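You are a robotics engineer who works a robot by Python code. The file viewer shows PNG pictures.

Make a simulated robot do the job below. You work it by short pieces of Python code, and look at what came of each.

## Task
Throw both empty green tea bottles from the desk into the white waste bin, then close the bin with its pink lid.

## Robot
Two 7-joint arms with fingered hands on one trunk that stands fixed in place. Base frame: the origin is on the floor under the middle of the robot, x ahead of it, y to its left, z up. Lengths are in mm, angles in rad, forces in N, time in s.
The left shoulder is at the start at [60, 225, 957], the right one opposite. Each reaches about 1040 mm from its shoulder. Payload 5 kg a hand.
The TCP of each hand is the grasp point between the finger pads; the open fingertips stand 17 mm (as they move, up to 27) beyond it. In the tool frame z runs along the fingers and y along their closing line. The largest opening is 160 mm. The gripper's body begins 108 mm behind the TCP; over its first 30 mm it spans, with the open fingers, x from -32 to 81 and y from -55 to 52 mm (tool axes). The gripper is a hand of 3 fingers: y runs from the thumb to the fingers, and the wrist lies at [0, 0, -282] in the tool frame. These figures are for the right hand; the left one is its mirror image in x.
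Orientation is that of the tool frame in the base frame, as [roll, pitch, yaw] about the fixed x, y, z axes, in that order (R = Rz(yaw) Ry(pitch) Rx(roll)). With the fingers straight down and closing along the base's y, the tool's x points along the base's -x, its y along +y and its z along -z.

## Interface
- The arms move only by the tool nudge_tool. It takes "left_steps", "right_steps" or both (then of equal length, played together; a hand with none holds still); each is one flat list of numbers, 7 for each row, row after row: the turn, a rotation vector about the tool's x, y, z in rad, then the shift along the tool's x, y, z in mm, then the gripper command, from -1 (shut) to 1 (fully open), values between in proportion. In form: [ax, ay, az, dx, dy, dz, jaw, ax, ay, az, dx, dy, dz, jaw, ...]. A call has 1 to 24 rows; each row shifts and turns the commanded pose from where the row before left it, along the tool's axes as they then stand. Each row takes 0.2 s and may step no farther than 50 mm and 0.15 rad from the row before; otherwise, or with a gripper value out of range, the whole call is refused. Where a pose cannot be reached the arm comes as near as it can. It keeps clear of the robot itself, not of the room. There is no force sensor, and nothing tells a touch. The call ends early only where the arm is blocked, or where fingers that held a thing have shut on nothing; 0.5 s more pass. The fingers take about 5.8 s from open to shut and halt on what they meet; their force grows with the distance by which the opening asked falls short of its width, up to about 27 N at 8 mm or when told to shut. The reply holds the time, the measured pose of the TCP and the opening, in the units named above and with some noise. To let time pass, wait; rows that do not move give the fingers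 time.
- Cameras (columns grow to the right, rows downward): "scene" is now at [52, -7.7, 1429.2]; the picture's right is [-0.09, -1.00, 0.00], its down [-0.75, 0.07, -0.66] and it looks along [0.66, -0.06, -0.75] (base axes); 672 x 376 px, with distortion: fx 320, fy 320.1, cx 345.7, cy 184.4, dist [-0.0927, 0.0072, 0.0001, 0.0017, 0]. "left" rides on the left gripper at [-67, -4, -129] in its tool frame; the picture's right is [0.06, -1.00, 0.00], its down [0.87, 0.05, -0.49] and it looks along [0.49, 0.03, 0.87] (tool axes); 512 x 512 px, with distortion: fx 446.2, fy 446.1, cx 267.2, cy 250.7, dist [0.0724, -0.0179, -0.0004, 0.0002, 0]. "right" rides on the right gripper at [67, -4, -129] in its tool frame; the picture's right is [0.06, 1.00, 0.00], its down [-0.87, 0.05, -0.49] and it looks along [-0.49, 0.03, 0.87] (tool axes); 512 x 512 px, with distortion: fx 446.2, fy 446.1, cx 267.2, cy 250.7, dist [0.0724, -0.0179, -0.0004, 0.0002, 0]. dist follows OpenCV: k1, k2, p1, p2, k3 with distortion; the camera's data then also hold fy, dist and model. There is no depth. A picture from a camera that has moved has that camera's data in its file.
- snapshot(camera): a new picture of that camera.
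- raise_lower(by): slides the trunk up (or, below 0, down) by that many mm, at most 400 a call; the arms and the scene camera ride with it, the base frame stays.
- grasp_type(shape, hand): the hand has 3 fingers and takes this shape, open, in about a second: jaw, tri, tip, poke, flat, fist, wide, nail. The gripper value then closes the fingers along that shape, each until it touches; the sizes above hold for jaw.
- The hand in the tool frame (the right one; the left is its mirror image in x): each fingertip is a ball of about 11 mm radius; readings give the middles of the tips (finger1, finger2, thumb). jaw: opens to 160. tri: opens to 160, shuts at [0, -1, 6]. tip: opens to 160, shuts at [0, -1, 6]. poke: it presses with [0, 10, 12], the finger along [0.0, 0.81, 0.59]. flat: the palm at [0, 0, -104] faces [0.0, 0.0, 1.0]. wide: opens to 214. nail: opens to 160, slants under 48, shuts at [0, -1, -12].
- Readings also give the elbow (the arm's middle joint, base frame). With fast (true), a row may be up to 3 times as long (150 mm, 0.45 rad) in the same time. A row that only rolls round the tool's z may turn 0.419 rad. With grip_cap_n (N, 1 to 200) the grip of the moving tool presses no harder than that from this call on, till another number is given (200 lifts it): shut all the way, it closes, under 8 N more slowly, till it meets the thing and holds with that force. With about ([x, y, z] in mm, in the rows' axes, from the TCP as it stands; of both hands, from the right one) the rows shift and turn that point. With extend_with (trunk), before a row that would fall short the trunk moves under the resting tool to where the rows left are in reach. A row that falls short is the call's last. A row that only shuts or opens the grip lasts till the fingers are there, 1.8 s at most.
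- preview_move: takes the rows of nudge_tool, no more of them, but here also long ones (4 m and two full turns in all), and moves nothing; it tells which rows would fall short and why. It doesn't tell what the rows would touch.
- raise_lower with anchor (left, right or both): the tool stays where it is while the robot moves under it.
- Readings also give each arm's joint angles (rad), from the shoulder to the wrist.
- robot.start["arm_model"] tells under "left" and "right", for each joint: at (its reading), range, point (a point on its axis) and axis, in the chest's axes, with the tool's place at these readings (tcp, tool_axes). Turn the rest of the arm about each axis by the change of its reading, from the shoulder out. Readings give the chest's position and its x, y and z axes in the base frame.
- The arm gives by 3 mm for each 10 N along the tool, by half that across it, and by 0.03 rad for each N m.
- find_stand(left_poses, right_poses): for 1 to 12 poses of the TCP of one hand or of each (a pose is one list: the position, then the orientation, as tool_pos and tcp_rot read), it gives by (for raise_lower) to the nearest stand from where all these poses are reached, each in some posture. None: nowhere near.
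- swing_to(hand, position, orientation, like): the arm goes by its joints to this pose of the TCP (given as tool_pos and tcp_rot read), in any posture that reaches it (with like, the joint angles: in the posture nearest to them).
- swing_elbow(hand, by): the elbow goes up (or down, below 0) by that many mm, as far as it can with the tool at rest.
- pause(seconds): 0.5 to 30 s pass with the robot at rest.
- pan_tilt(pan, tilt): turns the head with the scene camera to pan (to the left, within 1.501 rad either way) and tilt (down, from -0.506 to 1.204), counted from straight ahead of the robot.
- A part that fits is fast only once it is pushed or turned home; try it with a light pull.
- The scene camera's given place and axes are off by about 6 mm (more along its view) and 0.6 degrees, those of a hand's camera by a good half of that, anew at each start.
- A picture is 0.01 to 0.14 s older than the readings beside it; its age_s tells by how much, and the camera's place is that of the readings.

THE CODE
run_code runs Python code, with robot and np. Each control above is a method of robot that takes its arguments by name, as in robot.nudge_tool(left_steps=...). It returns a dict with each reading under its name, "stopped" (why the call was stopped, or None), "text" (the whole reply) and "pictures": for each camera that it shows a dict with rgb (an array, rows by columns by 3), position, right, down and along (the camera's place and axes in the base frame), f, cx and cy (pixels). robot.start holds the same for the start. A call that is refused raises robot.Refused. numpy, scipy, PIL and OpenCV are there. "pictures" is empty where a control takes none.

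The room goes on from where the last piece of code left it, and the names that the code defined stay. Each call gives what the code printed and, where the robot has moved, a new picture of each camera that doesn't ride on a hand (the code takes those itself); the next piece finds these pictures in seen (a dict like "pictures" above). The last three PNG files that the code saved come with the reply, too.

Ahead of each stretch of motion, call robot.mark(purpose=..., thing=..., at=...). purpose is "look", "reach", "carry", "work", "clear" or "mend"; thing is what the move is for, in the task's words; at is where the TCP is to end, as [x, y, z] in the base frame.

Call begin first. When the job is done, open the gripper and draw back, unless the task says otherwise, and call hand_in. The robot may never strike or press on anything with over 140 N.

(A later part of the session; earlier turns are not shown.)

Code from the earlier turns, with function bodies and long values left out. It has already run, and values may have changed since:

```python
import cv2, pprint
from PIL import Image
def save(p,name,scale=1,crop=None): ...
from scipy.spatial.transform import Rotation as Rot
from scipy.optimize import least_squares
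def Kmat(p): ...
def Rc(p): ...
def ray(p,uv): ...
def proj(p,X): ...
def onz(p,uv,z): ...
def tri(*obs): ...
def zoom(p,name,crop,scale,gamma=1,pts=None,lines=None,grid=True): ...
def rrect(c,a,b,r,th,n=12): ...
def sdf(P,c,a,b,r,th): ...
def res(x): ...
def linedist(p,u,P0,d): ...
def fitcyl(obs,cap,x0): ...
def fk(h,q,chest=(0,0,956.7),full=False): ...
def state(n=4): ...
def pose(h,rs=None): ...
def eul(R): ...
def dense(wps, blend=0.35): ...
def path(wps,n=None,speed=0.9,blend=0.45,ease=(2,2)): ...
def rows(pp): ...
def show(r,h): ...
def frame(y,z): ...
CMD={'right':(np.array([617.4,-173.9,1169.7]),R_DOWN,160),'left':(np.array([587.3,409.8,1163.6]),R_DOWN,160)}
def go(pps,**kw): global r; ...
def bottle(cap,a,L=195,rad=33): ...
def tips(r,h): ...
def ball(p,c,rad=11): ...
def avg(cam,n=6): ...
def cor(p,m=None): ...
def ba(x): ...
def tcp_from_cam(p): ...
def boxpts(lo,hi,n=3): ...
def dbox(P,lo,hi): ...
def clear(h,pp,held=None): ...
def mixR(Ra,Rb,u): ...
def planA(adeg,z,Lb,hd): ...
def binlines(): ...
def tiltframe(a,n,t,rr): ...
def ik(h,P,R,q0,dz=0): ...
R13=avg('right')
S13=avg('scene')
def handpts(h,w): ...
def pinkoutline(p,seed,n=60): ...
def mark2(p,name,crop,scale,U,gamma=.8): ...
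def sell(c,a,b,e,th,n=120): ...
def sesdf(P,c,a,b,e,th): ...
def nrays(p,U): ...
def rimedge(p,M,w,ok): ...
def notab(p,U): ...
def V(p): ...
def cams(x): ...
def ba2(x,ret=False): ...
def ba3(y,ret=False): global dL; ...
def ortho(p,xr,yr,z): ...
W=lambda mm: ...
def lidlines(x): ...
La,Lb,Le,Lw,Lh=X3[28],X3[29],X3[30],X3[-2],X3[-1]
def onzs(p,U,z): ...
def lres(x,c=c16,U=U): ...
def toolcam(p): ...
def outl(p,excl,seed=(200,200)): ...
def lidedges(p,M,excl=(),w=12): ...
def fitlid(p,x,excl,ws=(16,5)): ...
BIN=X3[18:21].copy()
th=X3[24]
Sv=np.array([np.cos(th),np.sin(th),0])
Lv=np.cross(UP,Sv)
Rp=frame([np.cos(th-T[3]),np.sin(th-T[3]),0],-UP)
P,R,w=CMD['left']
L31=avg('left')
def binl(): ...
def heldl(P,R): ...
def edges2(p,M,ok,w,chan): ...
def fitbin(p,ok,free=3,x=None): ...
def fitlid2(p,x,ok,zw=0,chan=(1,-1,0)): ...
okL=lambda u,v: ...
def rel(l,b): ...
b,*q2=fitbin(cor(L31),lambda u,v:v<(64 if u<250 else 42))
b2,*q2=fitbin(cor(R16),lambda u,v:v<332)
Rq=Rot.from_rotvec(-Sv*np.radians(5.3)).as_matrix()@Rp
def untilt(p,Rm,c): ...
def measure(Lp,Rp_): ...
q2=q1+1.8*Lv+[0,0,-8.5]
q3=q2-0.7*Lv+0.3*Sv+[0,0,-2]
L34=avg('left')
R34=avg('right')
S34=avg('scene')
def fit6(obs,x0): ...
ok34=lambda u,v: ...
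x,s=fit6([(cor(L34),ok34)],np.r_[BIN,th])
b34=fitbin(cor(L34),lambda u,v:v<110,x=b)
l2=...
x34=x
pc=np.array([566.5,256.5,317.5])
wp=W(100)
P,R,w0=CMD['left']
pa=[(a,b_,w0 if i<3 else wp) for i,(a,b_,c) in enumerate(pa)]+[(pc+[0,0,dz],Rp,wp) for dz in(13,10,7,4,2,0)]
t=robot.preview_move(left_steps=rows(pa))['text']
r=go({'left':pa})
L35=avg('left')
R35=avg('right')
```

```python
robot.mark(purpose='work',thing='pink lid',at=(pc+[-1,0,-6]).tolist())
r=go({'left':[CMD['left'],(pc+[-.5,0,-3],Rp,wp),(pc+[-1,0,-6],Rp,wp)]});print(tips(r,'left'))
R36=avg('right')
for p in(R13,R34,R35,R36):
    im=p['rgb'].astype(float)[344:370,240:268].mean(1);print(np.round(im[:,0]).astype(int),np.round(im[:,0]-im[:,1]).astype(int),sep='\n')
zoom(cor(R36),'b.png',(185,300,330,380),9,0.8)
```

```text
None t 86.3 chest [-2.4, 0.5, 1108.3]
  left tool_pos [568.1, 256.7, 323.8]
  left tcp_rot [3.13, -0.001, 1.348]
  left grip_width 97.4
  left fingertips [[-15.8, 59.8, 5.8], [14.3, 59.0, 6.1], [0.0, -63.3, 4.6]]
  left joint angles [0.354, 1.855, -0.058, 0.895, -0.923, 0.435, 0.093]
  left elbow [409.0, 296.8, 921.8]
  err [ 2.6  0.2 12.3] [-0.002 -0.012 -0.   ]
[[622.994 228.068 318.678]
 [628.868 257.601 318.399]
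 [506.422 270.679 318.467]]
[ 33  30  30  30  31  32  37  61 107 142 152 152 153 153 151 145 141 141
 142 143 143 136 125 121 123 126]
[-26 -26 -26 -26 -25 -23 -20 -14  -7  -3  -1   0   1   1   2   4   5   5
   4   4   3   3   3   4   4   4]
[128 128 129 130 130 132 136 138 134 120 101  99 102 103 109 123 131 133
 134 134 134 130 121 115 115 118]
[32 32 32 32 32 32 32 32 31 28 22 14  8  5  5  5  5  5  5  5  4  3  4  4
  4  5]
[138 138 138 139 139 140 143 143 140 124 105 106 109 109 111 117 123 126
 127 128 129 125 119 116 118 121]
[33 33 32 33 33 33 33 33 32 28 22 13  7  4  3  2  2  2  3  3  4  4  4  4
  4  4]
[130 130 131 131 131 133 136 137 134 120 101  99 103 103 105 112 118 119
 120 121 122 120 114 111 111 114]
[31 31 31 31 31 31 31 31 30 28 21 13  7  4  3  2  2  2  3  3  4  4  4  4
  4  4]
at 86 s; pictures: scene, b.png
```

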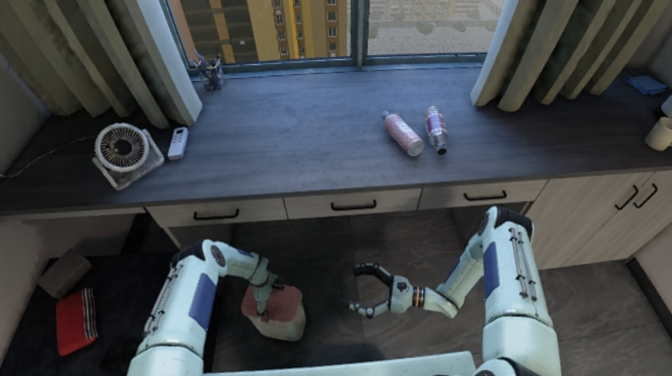

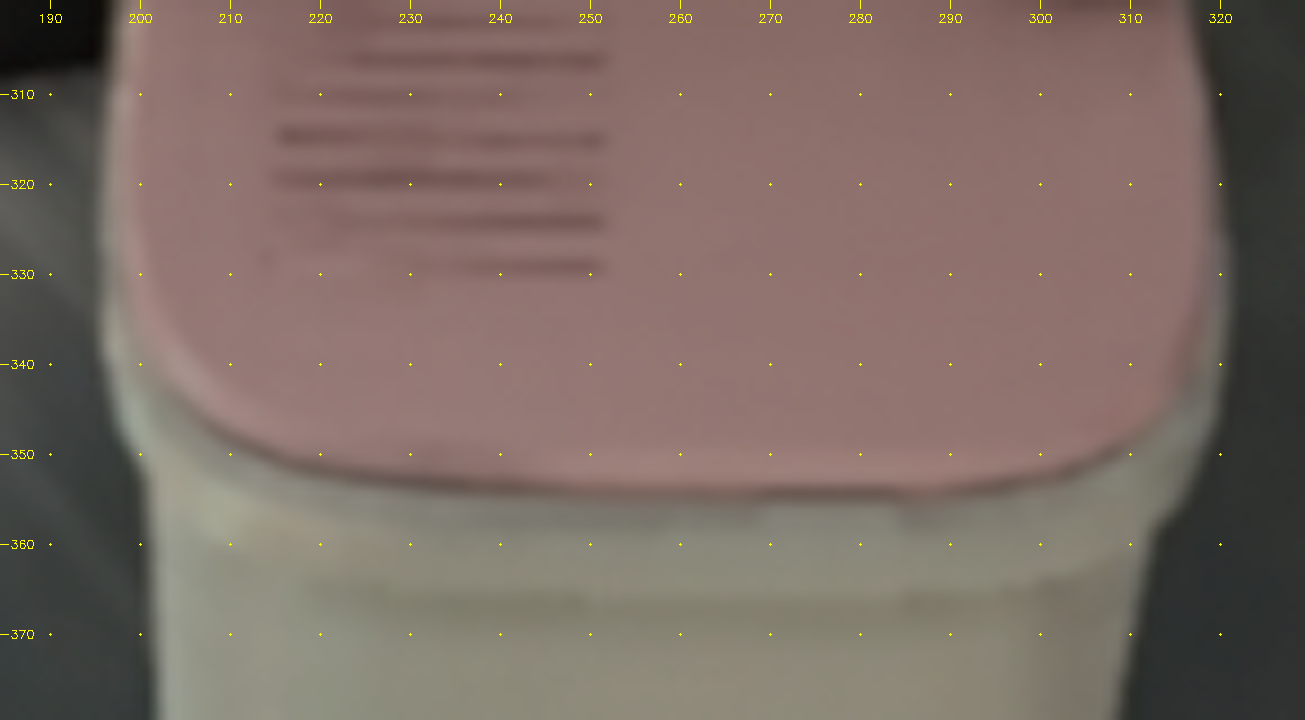

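```python
P,R,w=CMD['left'];pe=np.array([515,215,490.])
robot.mark(purpose='clear',thing='pink lid',at=pe.tolist())
pa=[CMD['left'],(P+[0,0,8],R,w),(P+[0,0,18],R,w)]+[(a,b_,W(150)) for a,b_,c in path([(P+[0,0,18],R,w),(P+[0,0,70],R,w),(pe,R,w)],n=8,ease=(1,3))[1:]]
r=go({'left':pa})
L37=avg('left');R37=avg('right');S37=avg('scene')
zoom(cor(L37),'a.png',(0,0,512,512),2,0.8)
zoom(cor(R37),'b.png',(160,215,360,500),4,0.8)
print(fit6([(cor(L37),lambda u,v:u<230 or v<90 or v>210)],x34[:4]))
Image.fromarray(np.vstack([cv2.resize(p['rgb'][30:376],None,fx=2,fy=2) for p in(S13,S37)])).save('c.png')
```

```text
None t 88.7 chest [-0.3, 0.3, 1107.3]
  left tool_pos [514.1, 216.7, 490.4]
  left tcp_rot [-3.141, -0.004, 1.349]
  left grip_width 149.4
  left fingertips [[-14.8, 85.2, 6.0], [14.7, 85.6, 6.0], [0.0, -87.0, 5.6]]
  left joint angles [-0.04, 1.44, -0.321, 1.676, -0.86, 0.054, 0.607]
  left elbow [463.2, 225.2, 1123.5]
  err [-0.9  1.7  0.4] [ 0.004 -0.     0.001]
(array([566.48 , 256.645, 303.321,  -0.24 ,   0.011,   0.019]), np.float64(0.18))
at 89 s; pictures: scene, a.png, b.png, c.png
```

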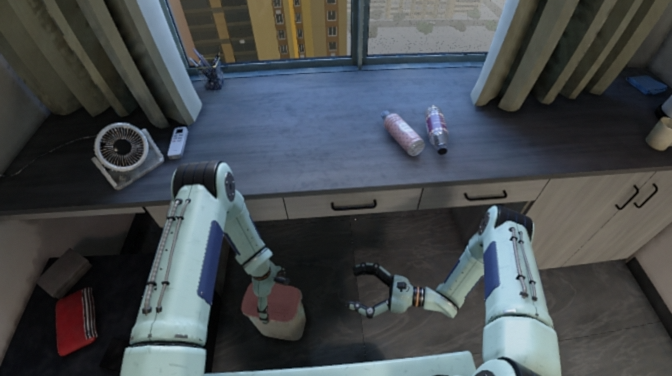

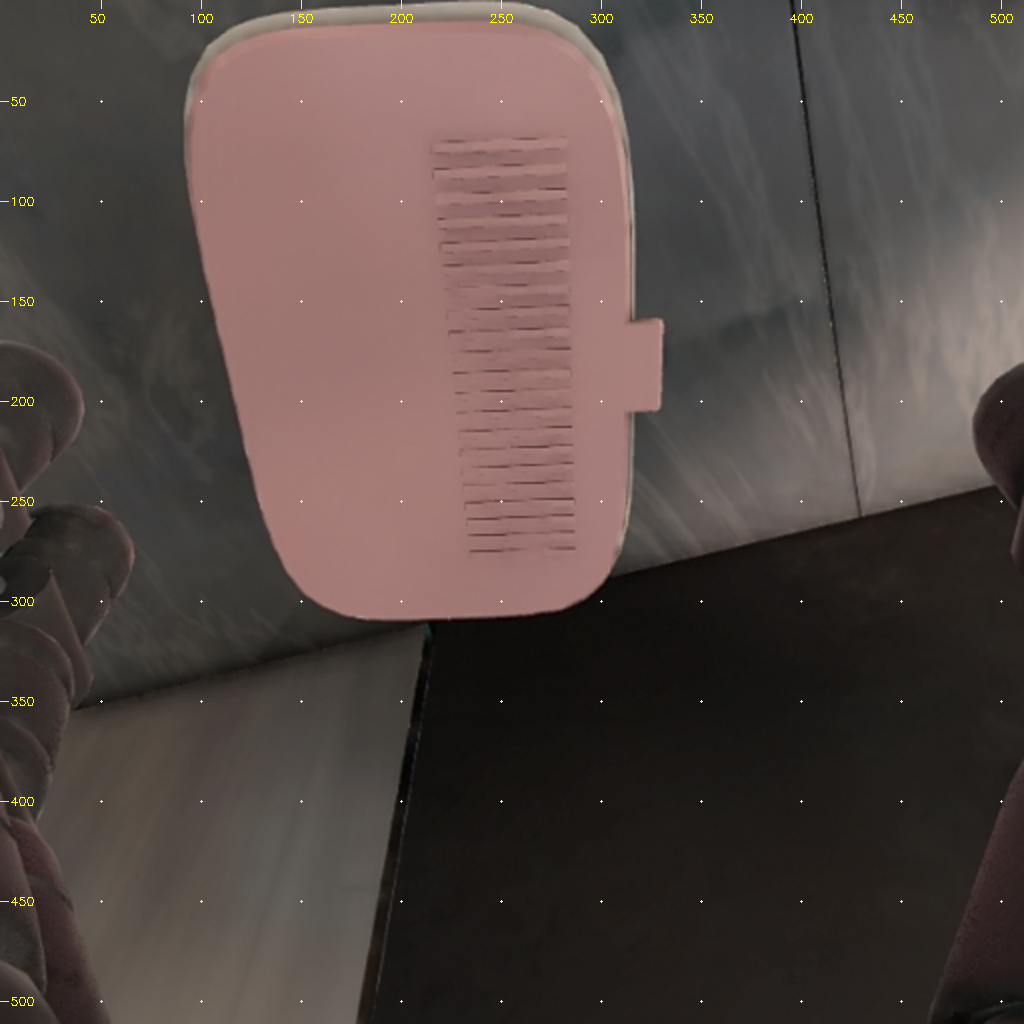

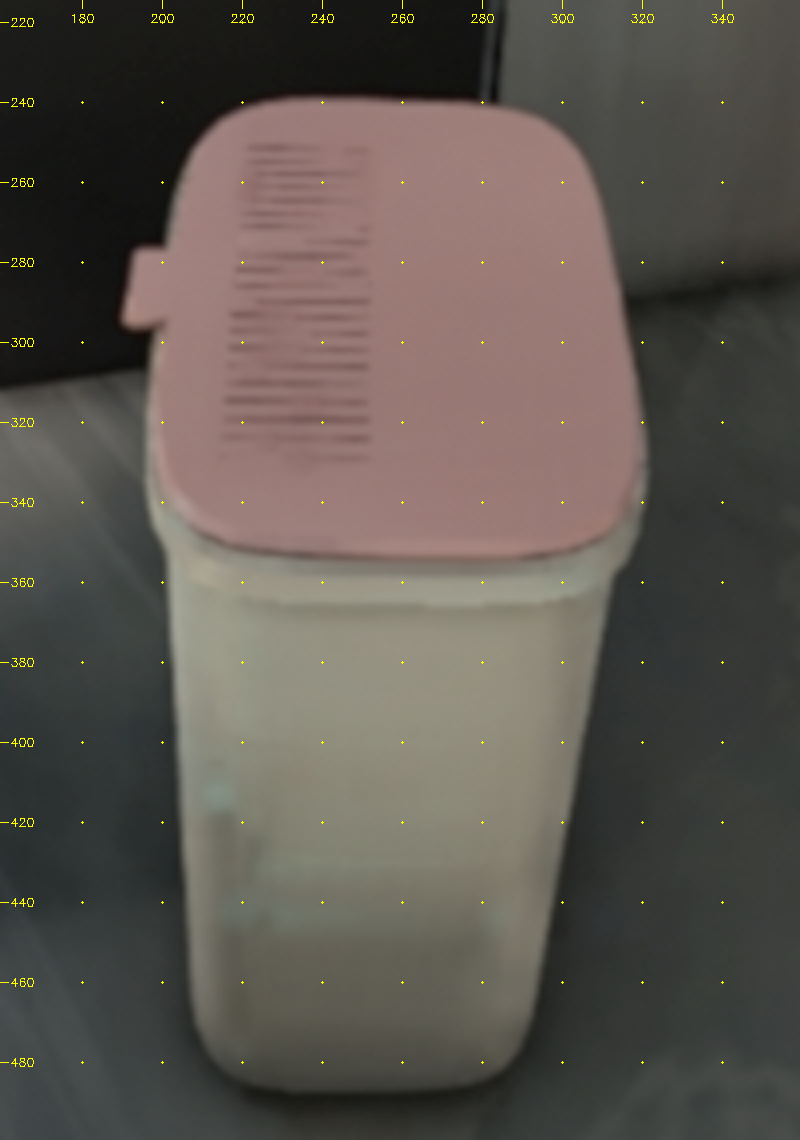

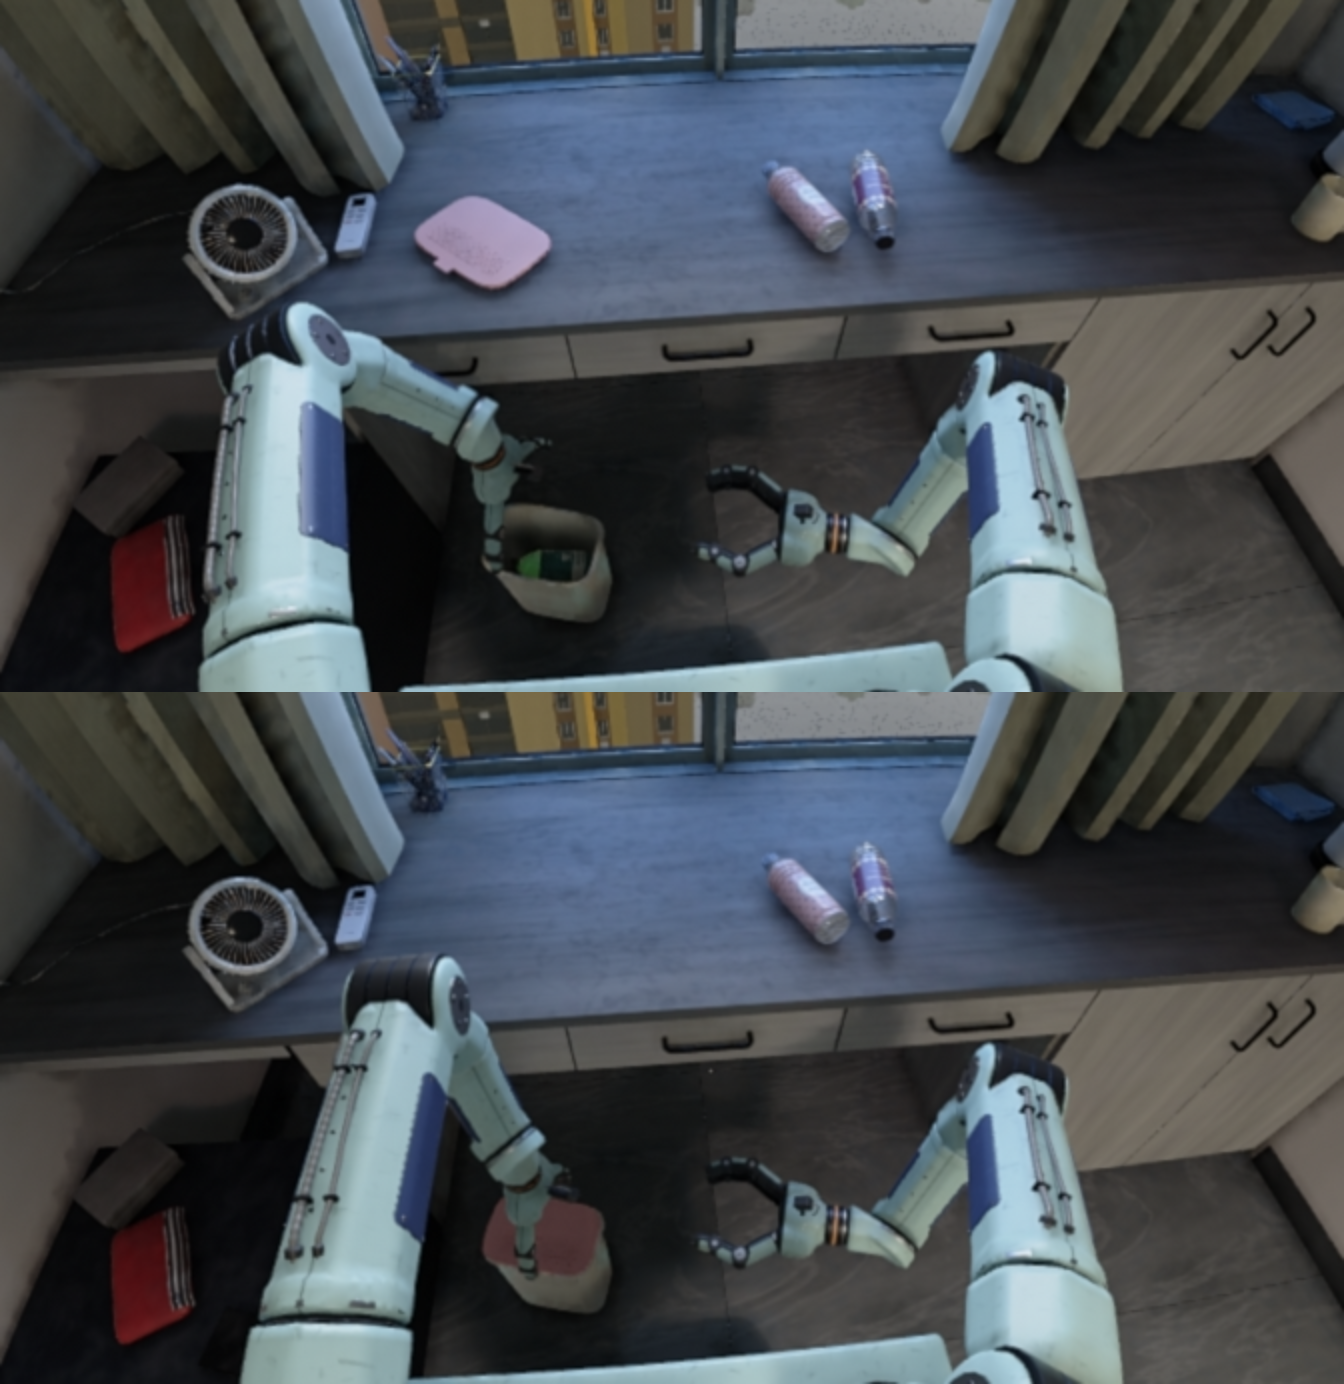

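Request:
hand_in()

```text
Handed in.
```

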